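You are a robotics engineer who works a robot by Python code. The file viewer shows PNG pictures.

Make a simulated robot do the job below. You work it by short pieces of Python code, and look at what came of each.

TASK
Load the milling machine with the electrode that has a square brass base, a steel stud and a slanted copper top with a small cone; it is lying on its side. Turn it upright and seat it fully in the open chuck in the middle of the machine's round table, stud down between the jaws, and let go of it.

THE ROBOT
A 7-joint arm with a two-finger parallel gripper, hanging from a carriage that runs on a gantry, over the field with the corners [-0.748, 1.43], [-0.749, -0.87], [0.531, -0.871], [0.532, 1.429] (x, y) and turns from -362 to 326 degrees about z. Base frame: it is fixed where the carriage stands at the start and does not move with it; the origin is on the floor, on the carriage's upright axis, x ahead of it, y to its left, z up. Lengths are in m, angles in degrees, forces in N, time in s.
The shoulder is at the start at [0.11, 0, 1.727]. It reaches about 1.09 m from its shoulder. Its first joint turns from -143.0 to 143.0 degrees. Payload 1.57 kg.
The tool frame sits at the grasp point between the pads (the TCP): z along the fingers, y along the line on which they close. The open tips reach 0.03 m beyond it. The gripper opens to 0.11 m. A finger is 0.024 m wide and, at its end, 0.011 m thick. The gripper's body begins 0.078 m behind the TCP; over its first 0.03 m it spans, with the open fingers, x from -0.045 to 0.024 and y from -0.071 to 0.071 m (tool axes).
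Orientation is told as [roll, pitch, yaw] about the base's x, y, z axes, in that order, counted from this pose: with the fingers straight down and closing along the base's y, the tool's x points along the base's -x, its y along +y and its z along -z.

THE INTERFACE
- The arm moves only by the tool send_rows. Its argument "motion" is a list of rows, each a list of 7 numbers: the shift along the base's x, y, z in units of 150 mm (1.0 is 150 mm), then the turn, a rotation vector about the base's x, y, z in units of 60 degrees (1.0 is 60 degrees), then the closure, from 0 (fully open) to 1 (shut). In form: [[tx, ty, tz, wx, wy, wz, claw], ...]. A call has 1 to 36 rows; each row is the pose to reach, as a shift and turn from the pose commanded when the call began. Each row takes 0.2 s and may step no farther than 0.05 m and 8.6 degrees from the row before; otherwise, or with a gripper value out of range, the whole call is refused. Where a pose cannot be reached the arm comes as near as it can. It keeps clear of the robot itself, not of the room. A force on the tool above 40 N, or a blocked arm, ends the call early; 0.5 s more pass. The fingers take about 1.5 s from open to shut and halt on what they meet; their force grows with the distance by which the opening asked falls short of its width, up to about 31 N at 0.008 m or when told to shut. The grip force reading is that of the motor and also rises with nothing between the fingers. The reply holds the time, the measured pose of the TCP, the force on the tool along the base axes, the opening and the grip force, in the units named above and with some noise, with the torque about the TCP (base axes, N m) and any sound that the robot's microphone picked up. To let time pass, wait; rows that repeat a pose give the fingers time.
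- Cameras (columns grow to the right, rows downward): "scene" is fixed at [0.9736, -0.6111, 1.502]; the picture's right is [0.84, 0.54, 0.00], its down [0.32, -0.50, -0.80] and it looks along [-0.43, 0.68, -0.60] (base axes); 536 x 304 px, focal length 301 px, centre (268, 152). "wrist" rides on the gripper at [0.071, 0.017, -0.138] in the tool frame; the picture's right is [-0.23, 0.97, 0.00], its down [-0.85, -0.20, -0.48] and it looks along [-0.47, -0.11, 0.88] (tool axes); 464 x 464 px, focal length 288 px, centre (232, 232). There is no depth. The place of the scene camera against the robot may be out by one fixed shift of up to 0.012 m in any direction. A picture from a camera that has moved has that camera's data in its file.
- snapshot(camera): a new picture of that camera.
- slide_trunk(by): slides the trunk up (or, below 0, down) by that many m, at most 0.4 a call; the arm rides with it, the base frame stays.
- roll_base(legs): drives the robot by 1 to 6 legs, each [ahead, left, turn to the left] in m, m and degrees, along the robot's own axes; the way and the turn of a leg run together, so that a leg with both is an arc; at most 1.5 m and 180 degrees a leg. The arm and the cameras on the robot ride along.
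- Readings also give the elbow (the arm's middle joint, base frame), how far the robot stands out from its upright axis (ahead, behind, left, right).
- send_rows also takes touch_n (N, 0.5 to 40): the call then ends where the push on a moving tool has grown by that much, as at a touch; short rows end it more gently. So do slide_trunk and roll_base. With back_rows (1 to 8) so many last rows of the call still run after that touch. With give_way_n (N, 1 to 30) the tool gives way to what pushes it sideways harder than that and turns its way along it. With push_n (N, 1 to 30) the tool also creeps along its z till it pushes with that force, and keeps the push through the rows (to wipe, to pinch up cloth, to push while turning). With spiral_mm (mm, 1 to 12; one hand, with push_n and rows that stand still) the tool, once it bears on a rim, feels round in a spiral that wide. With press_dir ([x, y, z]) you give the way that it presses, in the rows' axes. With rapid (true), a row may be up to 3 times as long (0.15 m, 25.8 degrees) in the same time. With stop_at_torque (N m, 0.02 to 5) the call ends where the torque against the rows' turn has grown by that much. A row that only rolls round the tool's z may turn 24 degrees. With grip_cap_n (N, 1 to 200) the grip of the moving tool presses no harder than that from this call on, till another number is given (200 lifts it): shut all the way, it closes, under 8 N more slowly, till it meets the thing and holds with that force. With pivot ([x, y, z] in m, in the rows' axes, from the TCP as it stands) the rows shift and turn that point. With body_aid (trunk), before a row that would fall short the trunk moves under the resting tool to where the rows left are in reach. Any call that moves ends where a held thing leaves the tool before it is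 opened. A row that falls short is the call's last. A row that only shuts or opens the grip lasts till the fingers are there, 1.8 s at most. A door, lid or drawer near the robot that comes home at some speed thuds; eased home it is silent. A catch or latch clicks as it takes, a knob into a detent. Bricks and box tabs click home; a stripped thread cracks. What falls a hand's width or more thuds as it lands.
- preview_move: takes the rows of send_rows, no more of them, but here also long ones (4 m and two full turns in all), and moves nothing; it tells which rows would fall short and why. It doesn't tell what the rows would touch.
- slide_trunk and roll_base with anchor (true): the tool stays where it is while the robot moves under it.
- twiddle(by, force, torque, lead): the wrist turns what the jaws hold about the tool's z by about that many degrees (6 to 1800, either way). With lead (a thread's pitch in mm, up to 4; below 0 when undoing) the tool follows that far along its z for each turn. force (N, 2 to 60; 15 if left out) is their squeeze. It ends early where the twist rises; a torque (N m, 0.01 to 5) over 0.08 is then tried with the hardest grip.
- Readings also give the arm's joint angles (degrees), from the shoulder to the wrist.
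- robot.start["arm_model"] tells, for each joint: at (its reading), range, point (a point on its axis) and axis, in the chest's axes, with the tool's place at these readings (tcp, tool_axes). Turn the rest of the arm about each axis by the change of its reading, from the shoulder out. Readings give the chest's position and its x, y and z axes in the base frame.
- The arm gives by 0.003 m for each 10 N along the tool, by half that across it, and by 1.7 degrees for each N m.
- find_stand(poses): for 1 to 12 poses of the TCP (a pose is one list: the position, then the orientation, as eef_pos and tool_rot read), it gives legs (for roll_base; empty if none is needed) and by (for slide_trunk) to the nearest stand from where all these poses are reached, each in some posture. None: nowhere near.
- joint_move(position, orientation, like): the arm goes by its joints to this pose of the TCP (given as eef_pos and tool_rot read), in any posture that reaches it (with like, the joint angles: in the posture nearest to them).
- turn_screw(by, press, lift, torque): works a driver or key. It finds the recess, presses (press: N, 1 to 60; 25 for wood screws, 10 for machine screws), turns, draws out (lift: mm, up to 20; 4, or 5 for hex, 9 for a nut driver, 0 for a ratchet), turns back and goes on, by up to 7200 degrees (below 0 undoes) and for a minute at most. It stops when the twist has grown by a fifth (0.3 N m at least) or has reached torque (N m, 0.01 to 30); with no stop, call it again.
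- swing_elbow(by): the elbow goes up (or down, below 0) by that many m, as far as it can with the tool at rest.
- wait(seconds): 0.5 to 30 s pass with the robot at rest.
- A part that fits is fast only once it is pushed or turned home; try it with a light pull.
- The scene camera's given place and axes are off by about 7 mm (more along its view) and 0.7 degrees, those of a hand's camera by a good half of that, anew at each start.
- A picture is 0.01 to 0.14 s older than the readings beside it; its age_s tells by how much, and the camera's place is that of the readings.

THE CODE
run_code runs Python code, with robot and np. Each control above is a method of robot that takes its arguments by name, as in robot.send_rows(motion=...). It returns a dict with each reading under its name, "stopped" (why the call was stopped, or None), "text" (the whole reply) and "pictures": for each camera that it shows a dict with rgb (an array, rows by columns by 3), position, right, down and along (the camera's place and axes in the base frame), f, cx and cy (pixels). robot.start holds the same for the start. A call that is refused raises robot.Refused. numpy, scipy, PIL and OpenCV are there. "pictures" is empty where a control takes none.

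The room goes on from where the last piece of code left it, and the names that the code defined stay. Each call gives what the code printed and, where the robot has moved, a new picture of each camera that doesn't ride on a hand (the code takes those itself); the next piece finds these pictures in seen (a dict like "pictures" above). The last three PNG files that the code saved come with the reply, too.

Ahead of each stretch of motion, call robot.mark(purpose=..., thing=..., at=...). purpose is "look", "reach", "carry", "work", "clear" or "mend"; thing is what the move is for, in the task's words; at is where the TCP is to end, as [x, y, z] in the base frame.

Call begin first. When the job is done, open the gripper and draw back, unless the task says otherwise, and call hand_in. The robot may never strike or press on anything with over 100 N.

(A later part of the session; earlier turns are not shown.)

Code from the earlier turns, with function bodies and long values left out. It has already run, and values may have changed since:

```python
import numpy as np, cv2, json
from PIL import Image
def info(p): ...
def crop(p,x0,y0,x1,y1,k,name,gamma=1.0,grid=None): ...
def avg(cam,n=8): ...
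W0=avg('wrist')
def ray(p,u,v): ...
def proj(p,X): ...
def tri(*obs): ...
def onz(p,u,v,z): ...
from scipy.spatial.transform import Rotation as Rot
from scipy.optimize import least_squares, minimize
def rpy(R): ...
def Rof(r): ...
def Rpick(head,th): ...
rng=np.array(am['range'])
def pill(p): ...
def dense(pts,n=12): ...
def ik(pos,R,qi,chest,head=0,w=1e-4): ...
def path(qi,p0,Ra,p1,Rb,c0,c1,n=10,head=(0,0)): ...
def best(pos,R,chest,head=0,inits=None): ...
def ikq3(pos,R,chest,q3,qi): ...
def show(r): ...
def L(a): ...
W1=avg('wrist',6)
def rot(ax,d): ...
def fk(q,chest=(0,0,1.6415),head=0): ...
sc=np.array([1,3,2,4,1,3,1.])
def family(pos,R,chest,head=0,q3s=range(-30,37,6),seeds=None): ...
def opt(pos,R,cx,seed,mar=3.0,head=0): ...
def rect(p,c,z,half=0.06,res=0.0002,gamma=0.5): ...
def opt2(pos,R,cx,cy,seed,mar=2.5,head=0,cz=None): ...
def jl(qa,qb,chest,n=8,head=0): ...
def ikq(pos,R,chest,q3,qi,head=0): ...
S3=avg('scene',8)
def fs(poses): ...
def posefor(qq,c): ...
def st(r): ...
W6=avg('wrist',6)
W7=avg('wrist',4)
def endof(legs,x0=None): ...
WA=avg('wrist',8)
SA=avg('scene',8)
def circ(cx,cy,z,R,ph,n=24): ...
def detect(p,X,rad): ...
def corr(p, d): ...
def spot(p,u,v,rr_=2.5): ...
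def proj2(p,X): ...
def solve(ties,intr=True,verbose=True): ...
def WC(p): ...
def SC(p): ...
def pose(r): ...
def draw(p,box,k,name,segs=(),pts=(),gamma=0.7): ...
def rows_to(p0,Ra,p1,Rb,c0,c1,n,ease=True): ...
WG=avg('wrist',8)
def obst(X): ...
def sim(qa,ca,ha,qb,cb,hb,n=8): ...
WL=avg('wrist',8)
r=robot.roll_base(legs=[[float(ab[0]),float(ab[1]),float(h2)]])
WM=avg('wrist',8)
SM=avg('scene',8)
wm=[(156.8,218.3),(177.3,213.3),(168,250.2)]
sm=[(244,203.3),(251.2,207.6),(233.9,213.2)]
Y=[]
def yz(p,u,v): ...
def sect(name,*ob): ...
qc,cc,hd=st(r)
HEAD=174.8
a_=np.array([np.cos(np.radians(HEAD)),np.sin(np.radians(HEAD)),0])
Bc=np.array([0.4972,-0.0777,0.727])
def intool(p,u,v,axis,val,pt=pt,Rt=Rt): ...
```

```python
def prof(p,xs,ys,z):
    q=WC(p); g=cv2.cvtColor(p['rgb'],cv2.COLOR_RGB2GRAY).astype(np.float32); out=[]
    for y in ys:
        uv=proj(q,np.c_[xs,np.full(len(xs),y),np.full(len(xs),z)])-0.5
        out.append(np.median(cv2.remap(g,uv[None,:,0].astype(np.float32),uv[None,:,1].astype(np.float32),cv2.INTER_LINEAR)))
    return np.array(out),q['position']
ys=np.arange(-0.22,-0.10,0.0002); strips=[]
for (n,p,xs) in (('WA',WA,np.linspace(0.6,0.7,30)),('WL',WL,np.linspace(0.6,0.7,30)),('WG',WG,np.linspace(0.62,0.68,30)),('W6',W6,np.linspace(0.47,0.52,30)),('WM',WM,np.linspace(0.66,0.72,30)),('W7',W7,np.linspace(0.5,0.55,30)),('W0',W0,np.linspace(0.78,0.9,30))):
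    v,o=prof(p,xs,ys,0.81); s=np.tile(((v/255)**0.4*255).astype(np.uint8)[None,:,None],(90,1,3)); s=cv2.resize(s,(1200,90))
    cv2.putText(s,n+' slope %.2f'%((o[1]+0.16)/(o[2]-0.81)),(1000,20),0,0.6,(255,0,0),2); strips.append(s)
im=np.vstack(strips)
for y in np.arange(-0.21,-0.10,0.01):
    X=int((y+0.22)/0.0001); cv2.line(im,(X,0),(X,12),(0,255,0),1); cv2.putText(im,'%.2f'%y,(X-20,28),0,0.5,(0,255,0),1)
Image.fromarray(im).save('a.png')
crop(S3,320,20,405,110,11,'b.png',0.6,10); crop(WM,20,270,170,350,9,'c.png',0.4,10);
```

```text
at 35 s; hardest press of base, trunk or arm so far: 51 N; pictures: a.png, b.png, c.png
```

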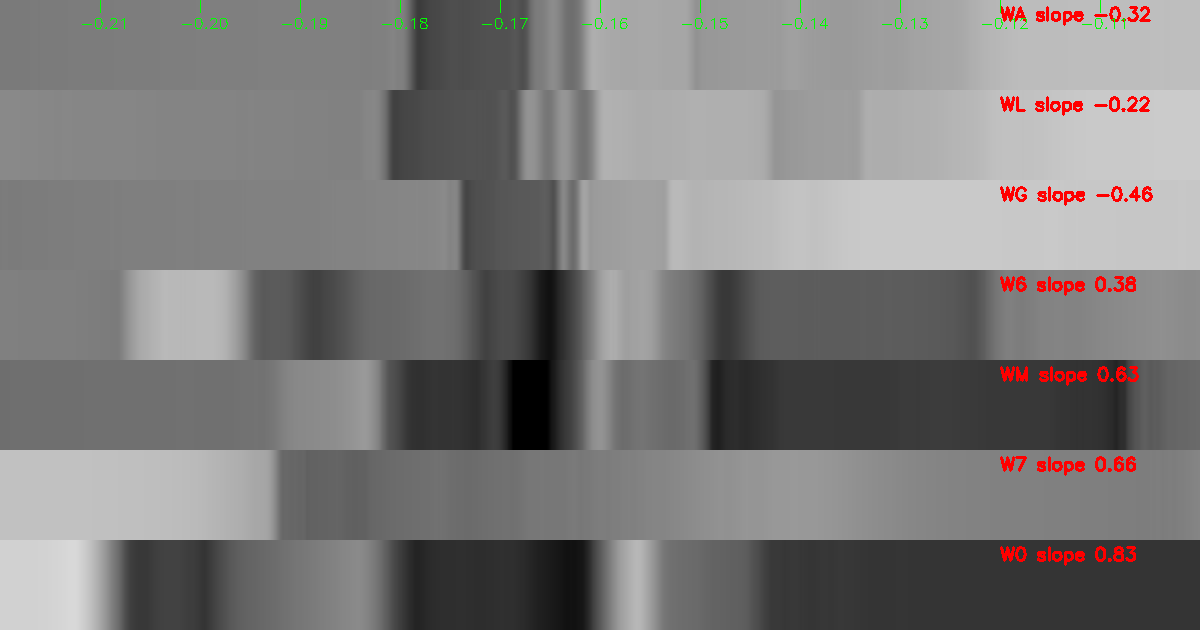

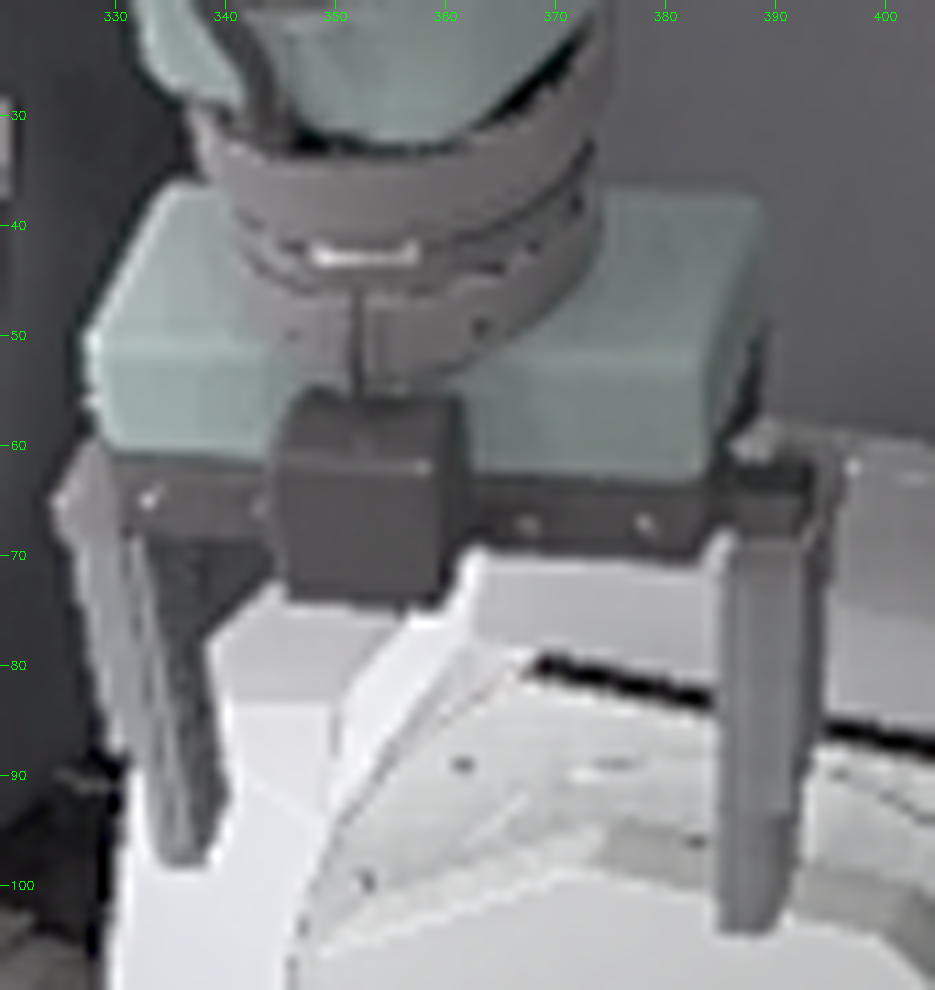

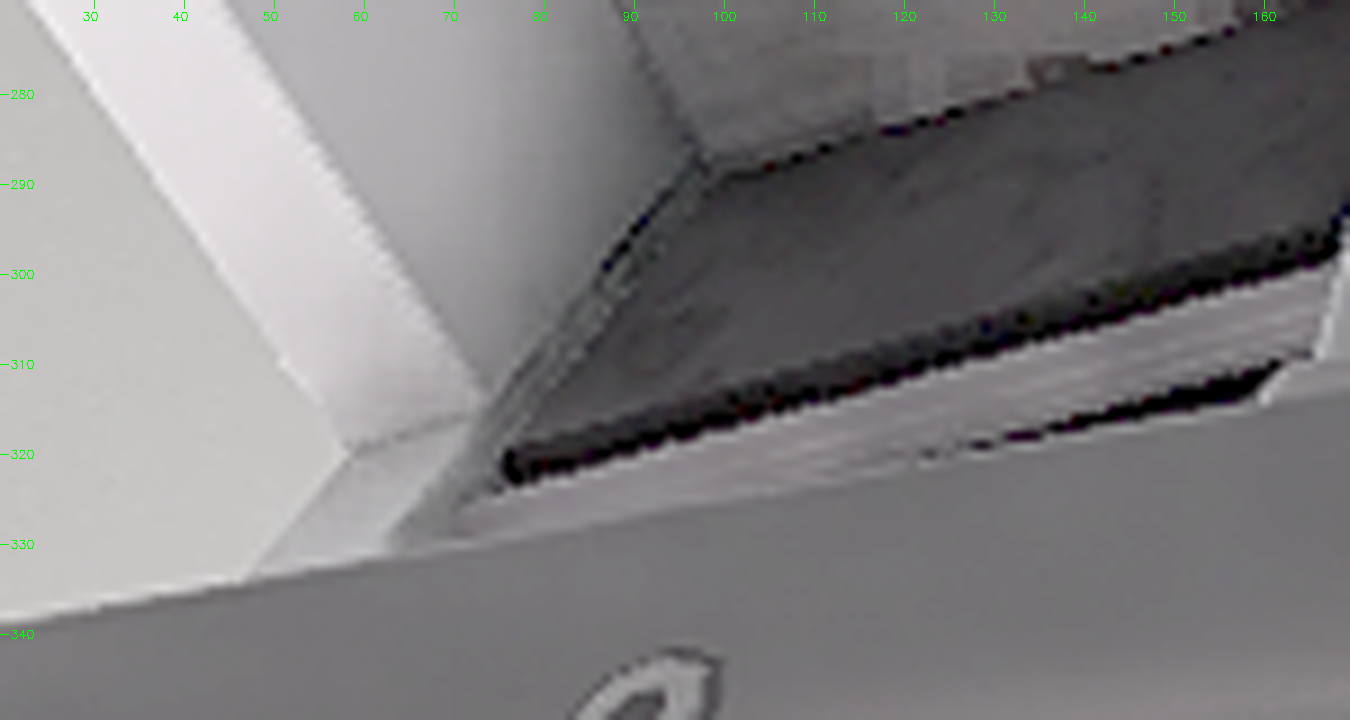

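```python
def pill(p):
    def bx(a,b): return np.linalg.norm(np.maximum(np.maximum(np.array(a)-p[...,:2],p[...,:2]-np.array(b)),0),axis=-1)
    return np.minimum(bx([0.33,-0.31],[0.41,-0.185]),bx([0.32,-0.31],[0.365,-0.135]))
def grasp(th,Bc=Bc,HEAD=HEAD,h0=0.007,low=-0.0205):
    a_=np.array([np.cos(np.radians(HEAD)),np.sin(np.radians(HEAD)),0]); c_,s_=np.cos(np.radians(th)),np.sin(np.radians(th))
    s0=low+0.024*s_; sT=s0-0.012*s_+0.03*c_; hT=h0+0.012*c_+0.03*s_
    return Bc+[0,0,sT]-hT*a_,Rpick(HEAD,th),np.array([0.791-sT,0.278,0.992+hT]),Rof([0,th-90,0])
for th in (10,20):
  pg,Rg,pin,Ri=grasp(th)
  for cx,cy,h_ in ((-0.045,0.06,10),(0.03,0.06,10)):
    for cz in (1.30,1.38,1.45):
        if cx>0 and cz>1.31: continue
        c_=(cx,cy,cz); print('TH',th,c_)
        for qq,cl,pts in family(pg,Rg,c_,h_,q3s=[0,15],seeds=[[30,28,0,-10,0,-25,0],[30,10,0,12,0,-35,0]]): print('   pick',qq.round(1),'pillar %.3f arm %.3f'%(cl,obst(dense(pts[:14],3)).min()))
        for qq,cl,pts in family(pin,Ri,c_,h_,q3s=[10],seeds=[[0,10,0,20,0,-10,0]]): print('   ins ',qq.round(1),'arm %.3f'%obst(dense(pts[:14],3)).min())
```

```text
TH 10 (-0.045, 0.06, 1.3)
   ins  [-24.1   8.9  10.   24.  -24.5 -18.3  37.8] arm 0.108
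TH 10 (-0.045, 0.06, 1.38)
   pick [ 27.8  30.9  -0.  -16.5  -3.7 -12.1  -9.5] pillar 0.112 arm 0.144
   pick [ 27.6  10.6  -0.   18.2  -2.3 -38.1 -13.2] pillar 0.113 arm 0.144
   pick [  8.1  30.3  15.  -15.   -6.7 -13.4 -17.4] pillar 0.141 arm 0.144
   pick [  8.8  10.3  15.   16.6  24.8 -36.7  -5.6] pillar 0.088 arm 0.144
   ins  [-26.4   7.9  10.   20.9 -34.1 -14.5  50.8] arm 0.140
TH 10 (-0.045, 0.06, 1.45)
   pick [ 27.8  25.7   0.  -10.8  -3.1 -14.5 -10.1] pillar 0.112 arm 0.144
   pick [ 27.7  12.    0.   12.4  -2.2 -31.8 -12.5] pillar 0.113 arm 0.144
   pick [  2.8  23.5  15.   -7.8   8.5 -17.3 -22.8] pillar 0.152 arm 0.144
   pick [  3.1  12.3  15.    9.6  22.  -30.  -11.2] pillar 0.108 arm 0.144
   ins  [-29.2   8.   10.   17.  -48.9 -11.5  69.1] arm 0.140
TH 10 (0.03, 0.06, 1.3)
   ins  [-25.8   5.1  10.   29.  -26.8 -21.9  38.3] arm 0.079
TH 20 (-0.045, 0.06, 1.3)
   pick [ 26.6  32.9  -0.  -14.9  -4.5 -19.7  -8.4] pillar 0.119 arm 0.133
   pick [  7.2  32.2  15.  -13.  -11.8 -21.  -14.1] pillar 0.150 arm 0.133
   ins  [-22.7  10.5  10.   25.1 -14.5 -23.4  29. ] arm 0.125
TH 20 (-0.045, 0.06, 1.38)
   pick [ 26.6  27.2  -0.   -9.   -4.3 -21.8  -8.9] pillar 0.119 arm 0.133
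   pick [ 26.4  15.3   0.   11.3  -4.1 -36.9 -11.9] pillar 0.120 arm 0.133
   pick [  2.6  24.6  15.   -5.1   2.1 -24.9 -18.7] pillar 0.156 arm 0.133
   pick [  2.9  16.3  15.    7.7  14.6 -34.6 -13.6] pillar 0.130 arm 0.133
   ins  [-24.4   9.   10.   22.5 -18.9 -19.3  36.5] arm 0.133
TH 20 (-0.045, 0.06, 1.45)
   ins  [-26.7   8.5  10.   19.4 -25.5 -15.4  46. ] arm 0.133
TH 20 (0.03, 0.06, 1.3)
   ins  [-24.    6.9  10.   30.2 -17.  -27.2  30.3] arm 0.098
at 35 s; hardest press of base, trunk or arm so far: 51 N; pictures: none, as the robot has not moved
```

```python
TH=15
pg,Rg,pin,Ri=grasp(TH,h0=0.010,low=-0.019); print(pg,pin)
def follow(qi,p0,Ra,p1,Rb,c,h,n=6,show=True):
    rv=Rot.from_matrix(Rb@Ra.T).as_rotvec(); qq=np.array(qi,float)
    for t in np.linspace(0,1,n+1)[1:]:
        P_=np.array(p0)*(1-t)+np.array(p1)*t; R_=Rot.from_rotvec(rv*t).as_matrix()@Ra; q_=qq.copy()
        def f(x):
            pts,Rm=fk(x,c,h); return np.r_[pts[-1]-P_,0.2*Rot.from_matrix(Rm@R_.T).as_rotvec(),2e-5*(x-q_)*np.sqrt(sc)]
        rr=least_squares(f,np.clip(qq,rng[:,0]+.01,rng[:,1]-.01),bounds=(rng[:,0],rng[:,1]),max_nfev=50); qq=rr.x; pts,Rm=fk(qq,c,h)
        if show: print('  ',P_.round(3),qq.round(0),'err %.4f pillar %.3f arm %.3f'%(np.linalg.norm(rr.fun[:6]),pill(dense(pts,4)).min(),obst(dense(pts[:14],3)).min()))
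    return qq
for cy in (0.07,0.05):
  for cz in (1.39,1.41):
    c_=(-0.052,cy,cz); print(c_)
    qg,e=ikq(pg,Rg,c_,6,[30,13,6,12,5,-35,-10],hd); print(' grasp',qg.round(1),e,pill(dense(fk(qg,c_,hd)[0],4)).min())
    follow(qg,pg,Rg,pg+[0.01,0.005,0.10],Rpick(HEAD,-3),c_,hd,3)
```

```text
[ 0.5264 -0.0804  0.7401] [0.7779 0.278  1.0214]
(-0.052, 0.07, 1.39)
 grasp [ 33.9  15.8   6.    9.9   4.2 -34.1 -15. ] 4.005453638807519e-09 0.12831940218141458
   [ 0.53  -0.079  0.773] [ 36.  13.   6.  17.   8. -38. -13.] err 0.0000 pillar 0.116 arm 0.177
   [ 0.533 -0.077  0.807] [ 33.  11.  11.  20.  21. -39.  -8.] err 0.0000 pillar 0.097 arm 0.207
   [ 0.536 -0.075  0.84 ] [ 32.   9.  16.  23.  34. -39.  -1.] err 0.0000 pillar 0.079 arm 0.219
(-0.052, 0.07, 1.41)
 grasp [ 33.4  17.    6.    7.    3.6 -31.3 -15.5] 1.6174929133782986e-09 0.1314902193125043
   [ 0.53  -0.079  0.773] [ 34.  13.   7.  15.  10. -36. -13.] err 0.0000 pillar 0.116 arm 0.177
   [ 0.533 -0.077  0.807] [ 37.  11.   7.  20.  12. -38. -11.] err 0.0000 pillar 0.106 arm 0.212
   [ 0.536 -0.075  0.84 ] [ 37.   9.  10.  23.  21. -39.  -7.] err 0.0000 pillar 0.093 arm 0.219
(-0.052, 0.05, 1.39)
 grasp [ 32.3  15.    6.   11.1   5.2 -34.9 -12.8] 4.515315290932684e-12 0.11941635615076758
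   [ 0.53  -0.079  0.773] [ 35.  12.   6.  17.   8. -38. -11.] err 0.0000 pillar 0.109 arm 0.177
   [ 0.533 -0.077  0.807] [ 29.  10.  13.  21.  25. -39.  -4.] err 0.0000 pillar 0.086 arm 0.207
   [ 0.536 -0.075  0.84 ] [ 29.   9.  17.  24.  36. -39.   2.] err 0.0000 pillar 0.069 arm 0.219
(-0.052, 0.05, 1.41)
 grasp [ 31.7  15.9   6.    8.6   4.7 -32.5 -13.3] 2.1631057472252597e-08 0.12233215587338586
   [ 0.53  -0.079  0.773] [ 34.  12.   6.  16.   8. -37. -11.] err 0.0000 pillar 0.110 arm 0.177
   [ 0.533 -0.077  0.807] [ 36.  10.   6.  21.  10. -39. -10.] err 0.0000 pillar 0.102 arm 0.211
   [ 0.536 -0.075  0.84 ] [ 34.   9.  12.  24.  24. -39.  -3.] err 0.0000 pillar 0.083 arm 0.220
at 35 s; hardest press of base, trunk or arm so far: 51 N; pictures: none, as the robot has not moved
```

```python
print('jamb',[onz(WC(WM),u,v,z).round(3) for z in (0.80,0.82,0.84) for u,v in ((58.5,320),(73,315.5))])
print('side sill',[(z,onz(WC(WM),30,280,z)[0].round(3),onz(WC(W6),83,150,z)[0].round(3),onz(WC(W1),41,200,z)[0].round(3)) for z in (0.78,0.8,0.82,0.84)])
for cy,cz,q3 in ((0.075,1.39,-8),(0.085,1.385,-8),(0.07,1.40,-12)):
    c_=(-0.052,cy,cz); print(c_)
    qg,e=ikq(pg,Rg,c_,q3,[45,13,q3,12,-10,-35,-15],hd); print(' grasp',qg.round(1),e,pill(dense(fk(qg,c_,hd)[0],4)).min())
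    way=[(pg,Rg),(pg+[0.035,0.005,0.075],Rpick(HEAD,2)),(np.array([0.64,-0.02,0.93]),Rof([0,-25,-4])),(np.array([0.72,0.13,1.10]),Rof([0,-58,0])),(pin+[0,0,0.09],Ri),(pin,Ri)]
    qq=qg
    for (p0,Ra),(p1,Rb) in zip(way,way[1:]): qq=follow(qq,p0,Ra,p1,Rb,c_,hd,2)
```

```text
jamb [array([ 0.314, -0.14 ,  0.8  ]), array([ 0.339, -0.139,  0.8  ]), array([ 0.334, -0.129,  0.82 ]), array([ 0.358, -0.128,  0.82 ]), array([ 0.355, -0.118,  0.84 ]), array([ 0.377, -0.117,  0.84 ])]
side sill [(0.78, np.float64(0.293), np.float64(0.289), np.float64(0.293)), (0.8, np.float64(0.314), np.float64(0.301), np.float64(0.308)), (0.82, np.float64(0.334), np.float64(0.312), np.float64(0.322)), (0.84, np.float64(0.355), np.float64(0.324), np.float64(0.337))]
(-0.052, 0.075, 1.39)
 grasp [ 55.6  16.2  -8.    9.1 -14.3 -33.6 -14.6] 1.0340317644627607e-13 0.12678458279841978
   [ 0.544 -0.078  0.778] [ 55.  14.  -9.  15. -16. -37. -18.] err 0.0000 pillar 0.137 arm 0.182
   [ 0.561 -0.075  0.815] [ 54.  12.  -9.  19. -17. -38. -21.] err 0.0000 pillar 0.143 arm 0.216
   [ 0.601 -0.048  0.873] [ 50.  10. -11.  24. -18. -38. -22.] err 0.0000 pillar 0.162 arm 0.211
   [ 0.64 -0.02  0.93] [ 46.   9. -12.  27. -18. -37. -22.] err 0.0000 pillar 0.180 arm 0.212
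   [0.68  0.055 1.015] [ 36.   8. -14.  30. -20. -34. -20.] err 0.0000 pillar 0.231 arm 0.217
   [0.72 0.13 1.1 ] [ 26.   9. -15.  31. -22. -30. -17.] err 0.0000 pillar 0.290 arm 0.226
   [0.749 0.204 1.106] [ 20.   9. -15.  28. -28. -23. -10.] err 0.0000 pillar 0.333 arm 0.223
   [0.778 0.278 1.111] [ 16.  10. -15.  24. -37. -17.   4.] err 0.0000 pillar 0.334 arm 0.156
   [0.778 0.278 1.066] [ 17.   9. -15.  23. -38. -14.   7.] err 0.0000 pillar 0.336 arm 0.141
   [0.778 0.278 1.021] [ 18.   8. -14.  21. -40. -12.  13.] err 0.0000 pillar 0.336 arm 0.138
(-0.052, 0.085, 1.385)
 grasp [ 56.5  16.5  -8.    9.  -14.3 -33.6 -15.4] 1.598387049726254e-12 0.12981504036280153
   [ 0.544 -0.078  0.778] [ 56.  14.  -9.  15. -16. -37. -19.] err 0.0000 pillar 0.140 arm 0.182
   [ 0.561 -0.075  0.815] [ 55.  13. -10.  19. -17. -38. -21.] err 0.0000 pillar 0.145 arm 0.214
   [ 0.601 -0.048  0.873] [ 51.  11. -11.  24. -18. -38. -23.] err 0.0000 pillar 0.164 arm 0.209
   [ 0.64 -0.02  0.93] [ 48.  10. -12.  27. -18. -37. -23.] err 0.0000 pillar 0.181 arm 0.210
   [0.68  0.055 1.015] [ 37.   9. -14.  30. -19. -35. -21.] err 0.0000 pillar 0.232 arm 0.215
   [0.72 0.13 1.1 ] [ 28.   9. -15.  31. -21. -30. -18.] err 0.0000 pillar 0.291 arm 0.223
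   [0.749 0.204 1.106] [ 21.   9. -15.  28. -27. -23. -11.] err 0.0000 pillar 0.340 arm 0.220
   [0.778 0.278 1.111] [ 17.  10. -16.  25. -36. -17.   1.] err 0.0000 pillar 0.341 arm 0.156
   [0.778 0.278 1.066] [ 18.   9. -15.  23. -36. -14.   5.] err 0.0000 pillar 0.343 arm 0.141
   [0.778 0.278 1.021] [ 20.   8. -15.  21. -38. -12.   9.] err 0.0000 pillar 0.344 arm 0.138
(-0.052, 0.07, 1.4)
 grasp [ 62.2  17.1 -12.    6.4 -18.  -31.5 -11.8] 1.096264289557978e-09 0.11740419020531091
   [ 0.544 -0.078  0.778] [ 62.  14. -14.  13. -23. -35. -18.] err 0.0000 pillar 0.137 arm 0.182
   [ 0.561 -0.075  0.815] [ 60.  12. -15.  18. -25. -37. -22.] err 0.0000 pillar 0.146 arm 0.221
   [ 0.601 -0.048  0.873] [ 55.  10. -16.  23. -27. -37. -25.] err 0.0000 pillar 0.168 arm 0.227
   [ 0.64 -0.02  0.93] [ 50.   9. -18.  26. -27. -35. -26.] err 0.0000 pillar 0.185 arm 0.230
   [0.68  0.055 1.015] [ 38.   8. -20.  29. -29. -33. -26.] err 0.0000 pillar 0.235 arm 0.239
   [0.72 0.13 1.1 ] [ 29.   8. -21.  30. -30. -28. -23.] err 0.0000 pillar 0.292 arm 0.250
   [0.749 0.204 1.106] [ 24.   8. -21.  27. -34. -21. -15.] err 0.0000 pillar 0.329 arm 0.231
   [0.778 0.278 1.111] [ 21.   9. -21.  23. -43. -15.   1.] err 0.0000 pillar 0.327 arm 0.156
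   [0.778 0.278 1.066] [ 22.   8. -20.  22. -44. -12.   5.] err 0.0000 pillar 0.330 arm 0.141
   [0.778 0.278 1.021] [ 24.   8. -18.  20. -47. -10.  12.] err 0.0000 pillar 0.330 arm 0.138
at 35 s; hardest press of base, trunk or arm so far: 51 N; pictures: none, as the robot has not moved
```

```python
c3=np.array([-0.054,0.075,1.39])
pre=pg+[0.045,0.012,0.10]; Rpre=Rpick(HEAD,-6)
qpre,e=ikq(pre,Rpre,c3,-8,[52,11,-8,21,-15,-37,-20],hd); print(qpre,e)
sim(qc,c3,hd,qpre,c3,hd,8)
ab=rot('z',-hd)[:2,:2]@(c3-cc)[:2]; print(ab)
robot.mark(purpose='mend',thing='fallen electrode',at=L(pre))
r=robot.roll_base(legs=[[float(ab[0]),float(ab[1]),0.0]]); print(r['text'])
qc,cc,hd=st(r)
for el,rad in ((50,0.9),(50,0.95),(50,1.0),(60,0.9)):
    p=cc+[0.11,0.04,-0.08]+rad*np.array([np.cos(np.radians(el)),0,np.sin(np.radians(el))]); print(fs([list(p)+[0,-100-el,0]]))
```

```text
[ 50.8117  10.4601  -8.      22.4483 -13.4434 -38.5354 -21.1096] 1.0708307302628233e-08
0.00 tcp [ 0.623 -0.094  1.07 ] rpy [ -0.   6. -96.] stud [ 0.1   0.97 -0.2 ] pillar 0.169 arm 0.404 load 0.198
0.12 tcp [ 0.635 -0.134  1.065] rpy [ -1.  -3. -83.] stud [-0.12  0.92 -0.36] pillar 0.174 arm 0.398 load 0.179
0.25 tcp [ 0.644 -0.158  1.046] rpy [ -6.  -9. -69.] stud [-0.34  0.82 -0.46] pillar 0.173 arm 0.376 load 0.155
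0.38 tcp [ 0.647 -0.167  1.014] rpy [-11. -11. -55.] stud [-0.54  0.69 -0.48] pillar 0.166 arm 0.342 load 0.121
0.50 tcp [ 0.642 -0.163  0.973] rpy [-14.  -9. -42.] stud [-0.71  0.54 -0.45] pillar 0.158 arm 0.300 load 0.079
0.62 tcp [ 0.631 -0.148  0.928] rpy [-14.  -6. -30.] stud [-0.83  0.39 -0.41] pillar 0.151 arm 0.260 load 0.040
0.75 tcp [ 0.613 -0.124  0.888] rpy [-12.  -4. -20.] stud [-0.89  0.26 -0.37] pillar 0.149 arm 0.226 load 0.006
0.88 tcp [ 0.592 -0.096  0.857] rpy [ -6.  -4. -11.] stud [-0.92  0.15 -0.37] pillar 0.149 arm 0.203 load 0.018
1.00 tcp [ 0.571 -0.068  0.84 ] rpy [-0. -6. -5.] stud [-0.91  0.09 -0.41] pillar 0.141 arm 0.191 load 0.052
[-0.0372 -0.0747]
time_s: 36.3
eef_pos: [0.6231, -0.094, 0.9924]
tool_rot: [-0.1, 6.3, -95.8]
force: [-1.0, 0.8, 0.1]
ft_torque: [0.01, -0.01, -0.02]
opening: 0.0
gripper_force: 21.5
joint angles: [-2.7, 31.2, 32.7, 3.7, 2.0, -36.6, 57.0]
elbow: [0.4504, 0.0138, 1.2644]
trunk travel left (down, up): [-0.25, 0.345]
robot x, y, heading: [-0.0525, 0.072, 23.2]
stands out: [0.619, 0.14, 0.1, 0.51]
chest position: [-0.0552, 0.0759, 1.3105]
chest axes: [[0.9189, 0.3945, -0.0001], [-0.3945, 0.9189, -0.0001], [0.0, 0.0001, 1.0]]
hardest press of base, trunk or arm so far: 51 N
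stops so far: 5
([], 0.1)
([], 0.1)
([], 0.2)
([], 0.1)
at 36 s; hardest press of base, trunk or arm so far: 51 N; pictures: scene
```

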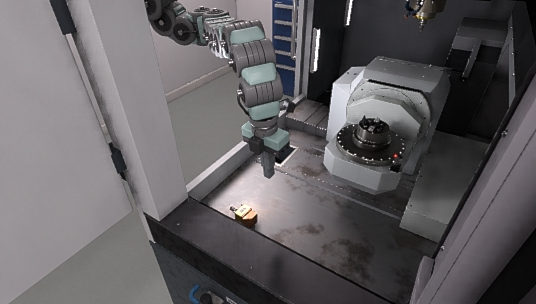

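```python
pre=pg+[0.055,0.015,0.10]; Rpre=Rpick(HEAD,-8)
robot.mark(purpose='mend',thing='fallen electrode',at=L(pre))
r=robot.slide_trunk(by=0.085); print(r['text'])
assert r['stopped'] is None and 'leant' not in r['text']
qc,cc,hd=st(r)
qpre,e=ikq(pre,Rpre,cc,-8,[52,11,-8,21,-15,-37,-20],hd); print(qpre,e); assert e<1e-4
r=robot.joint_move(position=L(pre),orientation=L(rpy(Rpre)),like=L(qpre)); print(r['text'])
pc,Rc=pre,Rpre
WP=avg('wrist',8); crop(WP,0,0,464,464,2,'w.png',0.7,20);
```

```text
time_s: 37.8
eef_pos: [0.6225, -0.0925, 1.0773]
tool_rot: [0.0, 6.1, -95.8]
force: [-0.1, 0.2, 0.1]
ft_torque: [-0.02, 0.01, 0.02]
opening: 0.0
gripper_force: 21.6
joint angles: [-2.6, 31.3, 32.6, 3.9, 1.7, -36.9, 57.1]
elbow: [0.4479, 0.012, 1.348]
trunk travel left (down, up): [-0.335, 0.26]
robot x, y, heading: [-0.0525, 0.0716, 23.2]
stands out: [0.62, 0.14, 0.1, 0.51]
chest position: [-0.0548, 0.0755, 1.3915]
chest axes: [[0.9189, 0.3945, 0.0], [-0.3945, 0.9189, 0.0], [0.0, 0.0, 1.0]]
hardest press of base, trunk or arm so far: 51 N
stops so far: 5
[ 50.6347  10.4341  -8.      22.2402 -12.6056 -37.6131 -20.4225] 1.7422755501179447e-11
time_s: 41.4
eef_pos: [0.5816, -0.0649, 0.8399]
tool_rot: [0.1, -7.9, -5.4]
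force: [0.6, 0.8, -0.1]
ft_torque: [0.04, -0.02, 0.03]
opening: 0.0
gripper_force: 21.4
joint angles: [49.6, 10.4, -6.8, 22.2, -10.5, -37.5, -19.3]
elbow: [0.3524, 0.0279, 1.063]
trunk travel left (down, up): [-0.335, 0.26]
robot x, y, heading: [-0.0525, 0.0716, 23.2]
stands out: [0.568, 0.14, 0.107, 0.436]
chest position: [-0.0554, 0.0758, 1.3968]
chest axes: [[0.919, 0.3943, 0.0], [-0.3943, 0.919, -0.0001], [0.0, 0.0001, 1.0]]
hardest press of base, trunk or arm so far: 51 N
stops so far: 5
at 41 s; hardest press of base, trunk or arm so far: 51 N; pictures: scene, w.png
```

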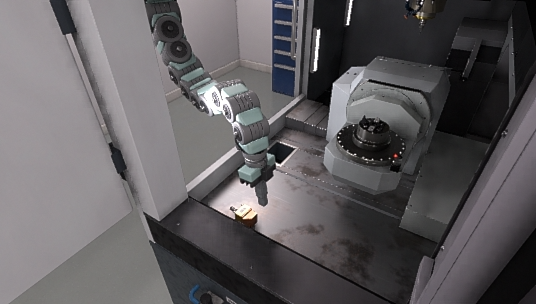

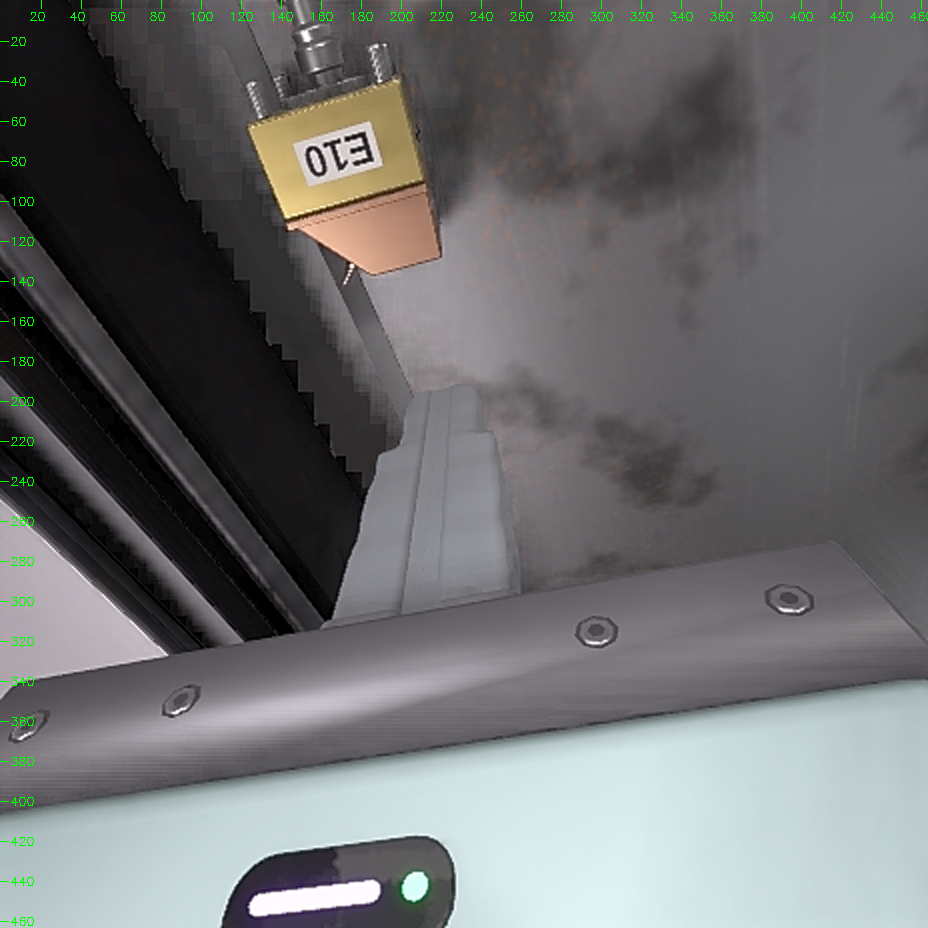

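```python
crop(WP,110,0,235,150,8,'a.png',0.8,10)
wp2=[(200.2,39),(212.8,90.5),(123.3,62.8),(142.3,109.3)]
for a,b in zip(wp2[:3],wm): print(tri((WC(WP),*a),(WC(WM),*b)))
for z in (0.748,0.752,0.756):
    Z=np.array([onz(WC(WP),*a,z) for a in wp2]); print(z,Z.round(4).tolist(),np.linalg.norm(Z[0]-Z[2]),np.linalg.norm(Z[1]-Z[3]),np.linalg.norm(Z[0]-Z[1]),np.linalg.norm(Z[2]-Z[3]))
print([np.degrees(np.arctan2(*v[1::-1]))%360 for v in (Z[0]-Z[1],Z[2]-Z[3])],[np.degrees(np.arctan2(*v[1::-1]))%360+90 for v in (Z[0]-Z[2],Z[1]-Z[3])])
```

```text
(array([ 0.4987, -0.053 ,  0.7482]), [0.0004, 0.0004])
(array([ 0.5289, -0.0561,  0.7456]), [0.0004, 0.0004])
(array([ 0.4949, -0.1034,  0.7523]), [0.0003, 0.0003])
0.748 [[0.4988, -0.0534, 0.748], [0.5287, -0.0563, 0.748], [0.495, -0.105, 0.748], [0.5241, -0.1074, 0.748]] 0.05176717042140262 0.05131255501600146 0.02999056493016336 0.029190191576403825
0.752 [[0.4987, -0.0531, 0.752], [0.528, -0.0559, 0.752], [0.495, -0.1038, 0.752], [0.5235, -0.1061, 0.752]] 0.050807315363656305 0.05036112933333303 0.029434486720777822 0.028648953707053094
0.756 [[0.4986, -0.0528, 0.756], [0.5273, -0.0556, 0.756], [0.4949, -0.1025, 0.756], [0.5229, -0.1048, 0.756]] 0.049847460305909995 0.04940970365066463 0.02887840851139245 0.028107715837702416
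[np.float64(174.44796996125652), np.float64(175.31594257820467)] [np.float64(175.77986893594635), np.float64(174.89411305435897)]
at 41 s; hardest press of base, trunk or arm so far: 51 N; pictures: a.png
```

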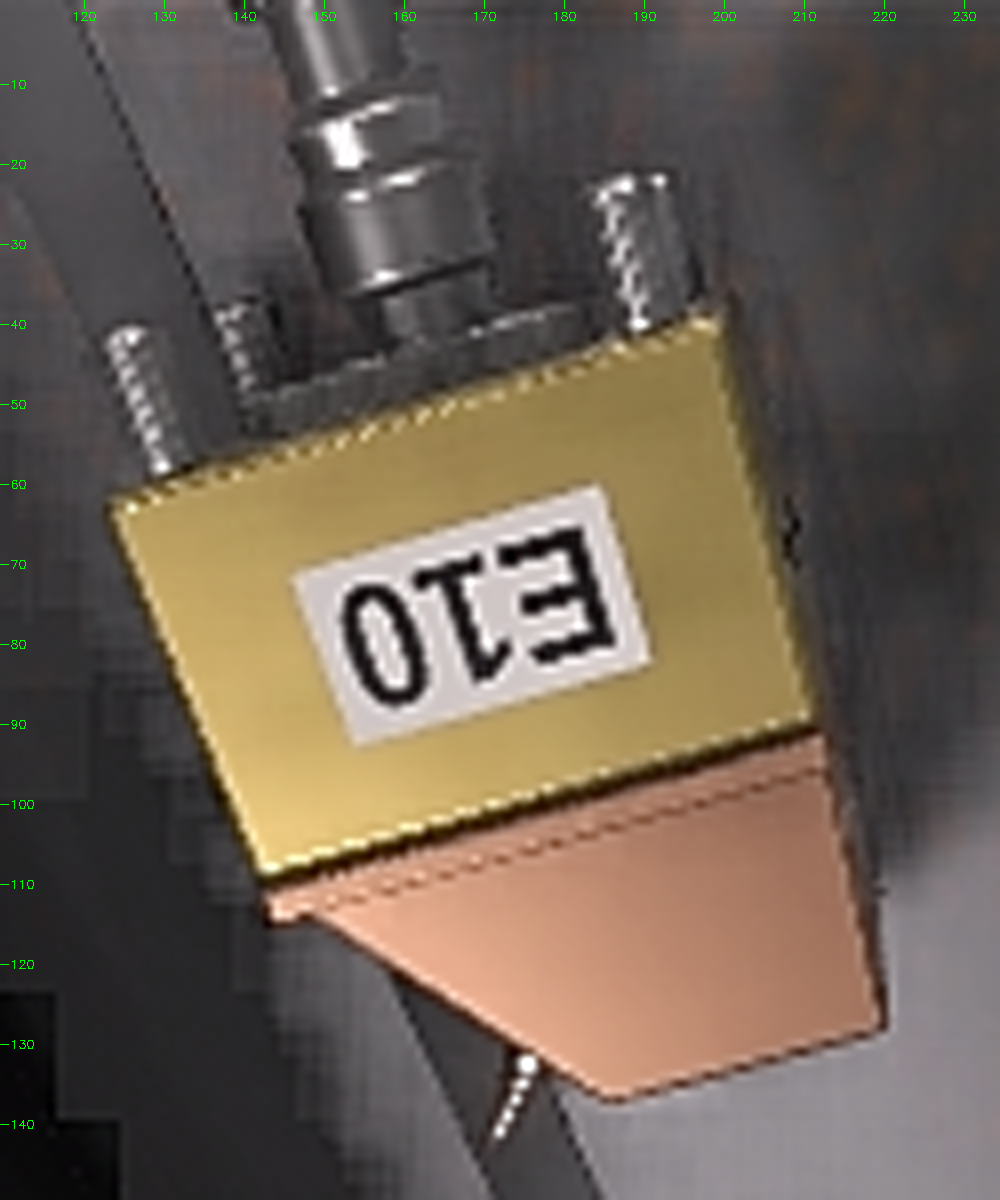

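```python
Bc=np.array([0.4969,-0.0788,0.7255]); HEAD=175.1
pg,Rg,pin,Ri=grasp(TH,Bc,HEAD,h0=0.010,low=-0.019); print(pg)
mid=pg+[0.014,0.003,0.052]; Rmid=Rpick(HEAD,6)
rows=rows_to(pc,Rc,mid,Rmid,0.345,0.345,6)
print(robot.preview_move(motion=rows)['text'],robot.preview_move(motion=rows_to(pc,Rc,pg,Rg,0.345,0.345,8))['text'])
robot.mark(purpose='mend',thing='fallen electrode',at=L(pg))
r=robot.send_rows(motion=rows); print(r['text']); pc,Rc=mid,Rmid
WQ=avg('wrist',8); crop(WQ,0,0,464,464,2,'w.png',0.7,20)
Z=np.array([onz(WC(WP),*a,0.751) for a in wp2])[[0,1,3,2,0]]
draw(WC(WQ),(130,70,280,240),6,'a.png',[Z]);
```

```text
[ 0.5261 -0.0813  0.7386]
every row is in reach every row is in reach
time_s: 43.0
eef_pos: [0.541, -0.0792, 0.7921]
tool_rot: [0.0, 5.7, -4.9]
force: [0.3, 0.4, 0.4]
ft_torque: [-0.02, -0.03, 0.01]
opening: 0.0717
gripper_force: 0.0
joint angles: [49.9, 12.4, -5.0, 17.5, -10.3, -37.7, -18.9]
elbow: [0.3684, 0.007, 1.0635]
joints allow a turn about the tool's z of: [190.0, -160.0]
trunk travel left (down, up): [-0.335, 0.26]
robot x, y, heading: [-0.0525, 0.0716, 23.2]
stands out: [0.574, 0.14, 0.107, 0.455]
chest position: [-0.0556, 0.0759, 1.3968]
chest axes: [[0.9189, 0.3945, -0.0001], [-0.3945, 0.9189, 0.0001], [0.0001, 0.0, 1.0]]
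hardest press of base, trunk or arm so far: 51 N
stops so far: 5
at 43 s; hardest press of base, trunk or arm so far: 51 N; pictures: scene, w.png, a.png
```

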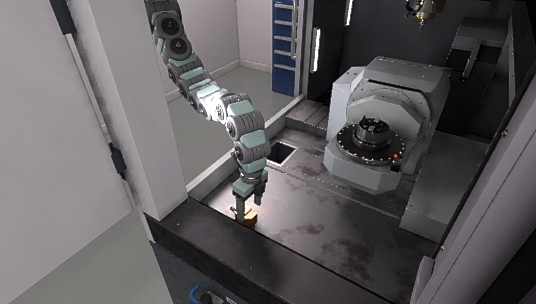

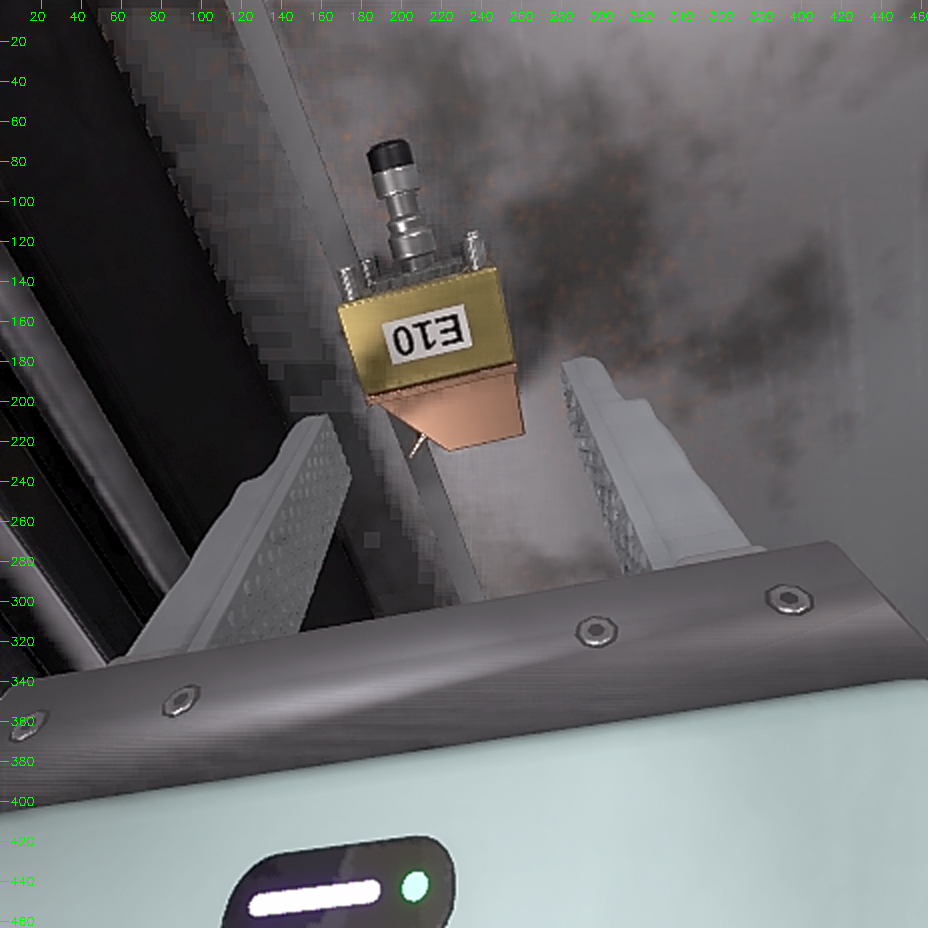

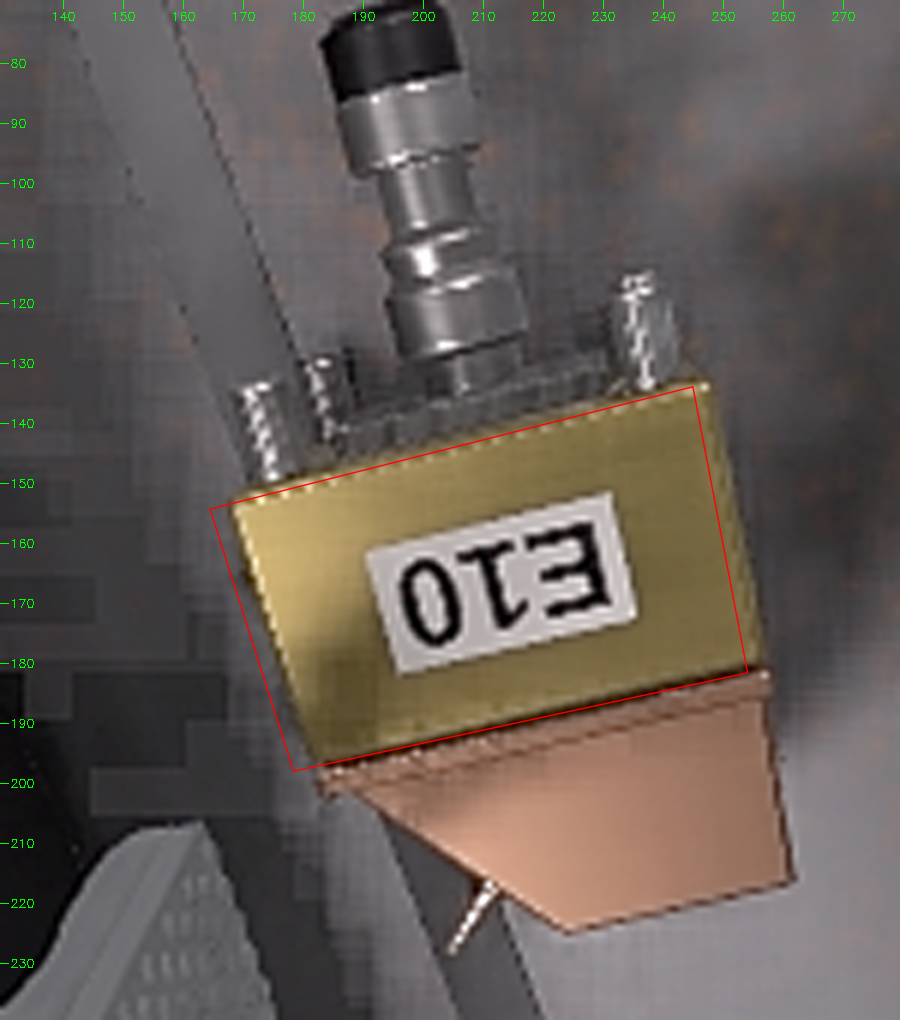

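```python
wq=[(248.3,132.7),(257.5,180),(168,152.3),(182.3,197.2)]
for z in (0.747,0.751,0.755):
    Zq=np.array([onz(WC(WQ),*a,z) for a in wq]); Zp=np.array([onz(WC(WP),*a,z) for a in wp2]); print(z,(Zq[0]+Zq[2])/2,(Zp[0]+Zp[2])/2,np.linalg.norm(Zq[0]-Zq[2]),np.linalg.norm(Zp[0]-Zp[2]))
Zq=np.array([onz(WC(WQ),*a,0.750) for a in wq]); Zp=np.array([onz(WC(WP),*a,0.750) for a in wp2])
print([np.degrees(np.arctan2(*v[1::-1]))%360 for v in (Zq[0]-Zq[1],Zq[2]-Zq[3])],[np.degrees(np.arctan2(*v[1::-1]))%360+90 for v in (Zq[0]-Zq[2],Zq[1]-Zq[3])])
Bc=0.6*(Zq[0]+Zq[2])/2+0.4*(Zp[0]+Zp[2])/2-[0,0,0.0253]; HEAD=175.1
pg,Rg,pin,Ri=grasp(TH,Bc,HEAD,h0=0.010,low=-0.0185); print(Bc,pg)
rows=rows_to(pc,Rc,pg,Rg,0.345,0.39,7,ease=False)
r=robot.send_rows(motion=rows,touch_n=7); print(r['text'])
if r['stopped'] is None:
    pc,Rc=pg,Rg; WR=avg('wrist',6); rR=r
    r=robot.send_rows(motion=[[0,0,0,0,0,0,1.0]]); print(r['text'])
WG2=avg('wrist',8); crop(WG2,0,0,464,464,2,'w.png',0.7,20);
```

```text
0.747 [ 0.4965 -0.077   0.747 ] [ 0.4969 -0.0794  0.747 ] 0.05170887900039489 0.0520071341858392
0.751 [ 0.4963 -0.0765  0.751 ] [ 0.4969 -0.0786  0.751 ] 0.050595195795502285 0.051047279128092884
0.755 [ 0.496  -0.0759  0.755 ] [ 0.4968 -0.0778  0.755 ] 0.04948151259060965 0.05008742407034657
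[np.float64(174.86548479500442), np.float64(175.59901827395234)] [np.float64(175.27087261093615), np.float64(175.5255655576722)]
[ 0.4966 -0.0775  0.7247] [ 0.5258 -0.08    0.7383]
time_s: 46.0
eef_pos: [0.526, -0.0808, 0.7378]
tool_rot: [-0.1, 14.9, -4.8]
force: [0.8, -0.1, -0.6]
ft_torque: [-0.02, 0.01, 0.02]
opening: 0.0671
gripper_force: 0.0
joint angles: [49.9, 16.6, -4.3, 8.5, -9.4, -32.9, -14.8]
elbow: [0.4073, -0.012, 1.0784]
joints allow a turn about the tool's z of: [190.0, -160.0]
trunk travel left (down, up): [-0.335, 0.26]
robot x, y, heading: [-0.0525, 0.0716, 23.2]
stands out: [0.591, 0.14, 0.107, 0.466]
chest position: [-0.0555, 0.0759, 1.3968]
chest axes: [[0.9189, 0.3945, 0.0], [-0.3945, 0.9189, 0.0], [0.0, 0.0, 1.0]]
hardest press of base, trunk or arm so far: 51 N
stops so far: 5
time_s: 47.4
eef_pos: [0.5259, -0.0809, 0.738]
tool_rot: [-0.3, 15.0, -4.8]
force: [-0.8, 0.2, 0.0]
mean force: [-0.27, 0.21, 0.55]
ft_torque: [-0.23, 0.07, 0.0]
opening: 0.051
gripper_force: 31.2
joint angles: [49.7, 16.6, -4.2, 8.6, -9.6, -32.9, -14.7]
elbow: [0.4042, -0.0124, 1.0768]
joints allow a turn about the tool's z of: [190.0, -160.0]
trunk travel left (down, up): [-0.335, 0.26]
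robot x, y, heading: [-0.0525, 0.0716, 23.2]
stands out: [0.591, 0.14, 0.107, 0.466]
chest position: [-0.0555, 0.076, 1.3968]
chest axes: [[0.9189, 0.3945, 0.0], [-0.3945, 0.9189, 0.0], [0.0, -0.0001, 1.0]]
hardest press of base, trunk or arm so far: 51 N
stops so far: 5
at 47 s; hardest press of base, trunk or arm so far: 51 N; pictures: scene, w.png
```

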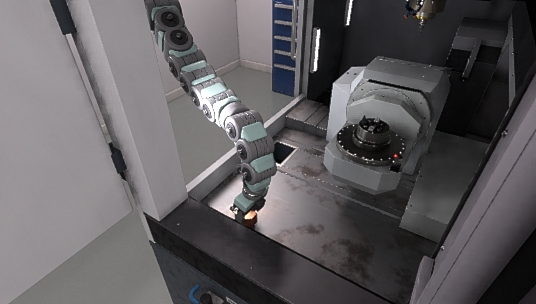

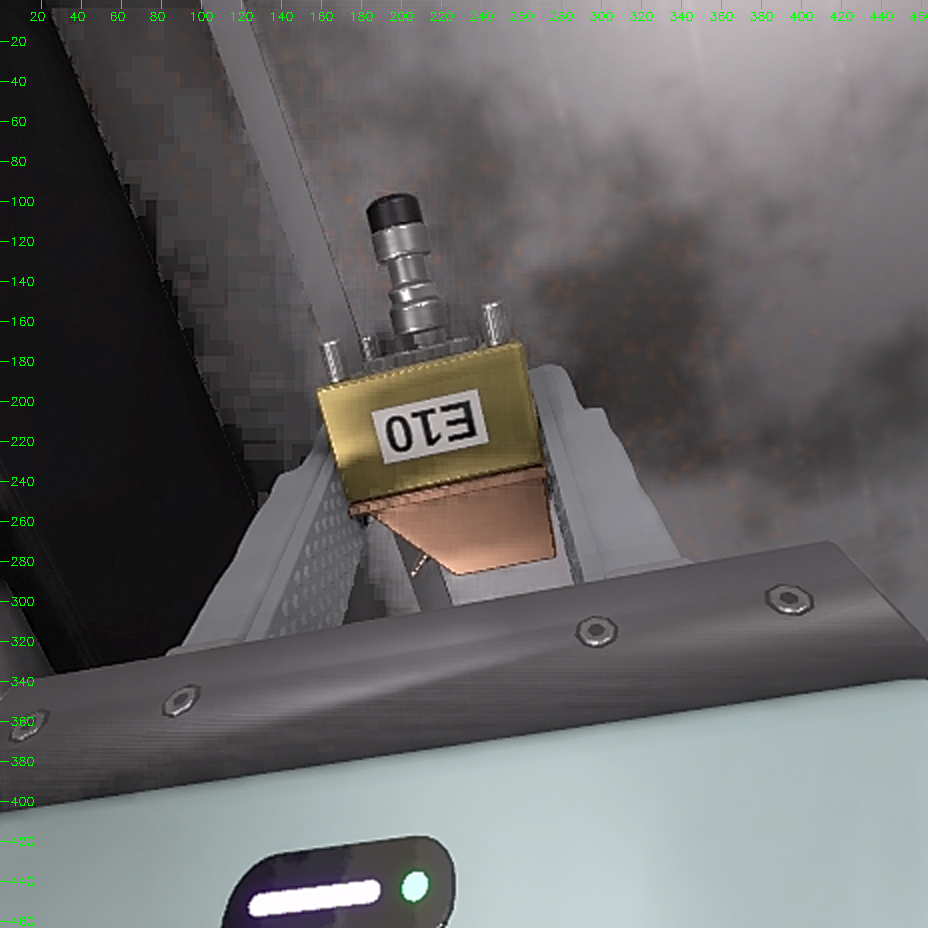

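```python
robot.mark(purpose='mend',thing='fallen electrode (try the grip)',at=L(pg-[0,0,0.0055]))
rows=[[0,0,-d/0.15,0,0,0,1.0] for d in (0.002,0.004,0.0055,0.0055,0.0055)]
r=robot.send_rows(motion=rows,touch_n=20); print(r['text'])
WT=avg('wrist',6)
Image.fromarray(np.hstack([crop(WG2,145,85,295,300,4,'a.png',0.8,10),crop(WT,145,85,295,300,4,'a.png',0.8,10)])).save('a.png')
def shift(pa,pb,box=(175,195,255,245)):
    ga,gb=[cv2.cvtColor(p['rgb'],cv2.COLOR_RGB2GRAY).astype(np.float32) for p in (pa,pb)]
    x0,y0,x1,y1=box; M=np.array([[1,0,x0],[0,1,y0]],np.float32)
    cc_,M=cv2.findTransformECC(ga[y0:y1,x0:x1],gb,M,cv2.MOTION_AFFINE,(3,200,1e-6),None,3)
    c=np.array([(x1-x0)/2,(y1-y0)/2,1]); return 'shift px',(M@c-c[:2]-[x0,y0]).round(2),'scale',np.hypot(M[0,0],M[1,0]).round(4),np.hypot(M[0,1],M[1,1]).round(4),'rot',np.degrees(np.arctan2(M[1,0],M[0,0])).round(2),round(cc_,3)
print(shift(WG2,WT))
```

```text
time_s: 48.9
eef_pos: [0.5259, -0.0804, 0.7377]
tool_rot: [-1.0, 15.1, -5.4]
force: [-0.4, 1.3, 0.6]
mean force: [-6.8, 2.86, 18.95]
ft_torque: [-0.23, -0.04, -0.01]
opening: 0.051
gripper_force: 31.4
joint angles: [49.2, 16.5, -4.2, 8.7, -10.1, -33.0, -14.0]
elbow: [0.4044, -0.0108, 1.0754]
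joints allow a turn about the tool's z of: [180.0, -160.0]
trunk travel left (down, up): [-0.334, 0.261]
robot x, y, heading: [-0.0524, 0.0716, 23.2]
stands out: [0.593, 0.14, 0.107, 0.463]
chest position: [-0.0556, 0.0761, 1.3967]
chest axes: [[0.9189, 0.3945, -0.0001], [-0.3945, 0.9189, 0.0002], [0.0002, -0.0002, 1.0]]
hardest press of base, trunk or arm so far: 51 N
stops so far: 5
stopped in row 5: the force on the tool changed by as much as was asked; the commanded pose now lies on the row's line, as far along as the tool got
('shift px', array([-0.02, -0.03]), 'scale', np.float32(0.9997), np.float32(0.9967), 'rot', np.float32(0.06), 0.997)
at 49 s; hardest press of base, trunk or arm so far: 51 N; pictures: scene, a.png
```

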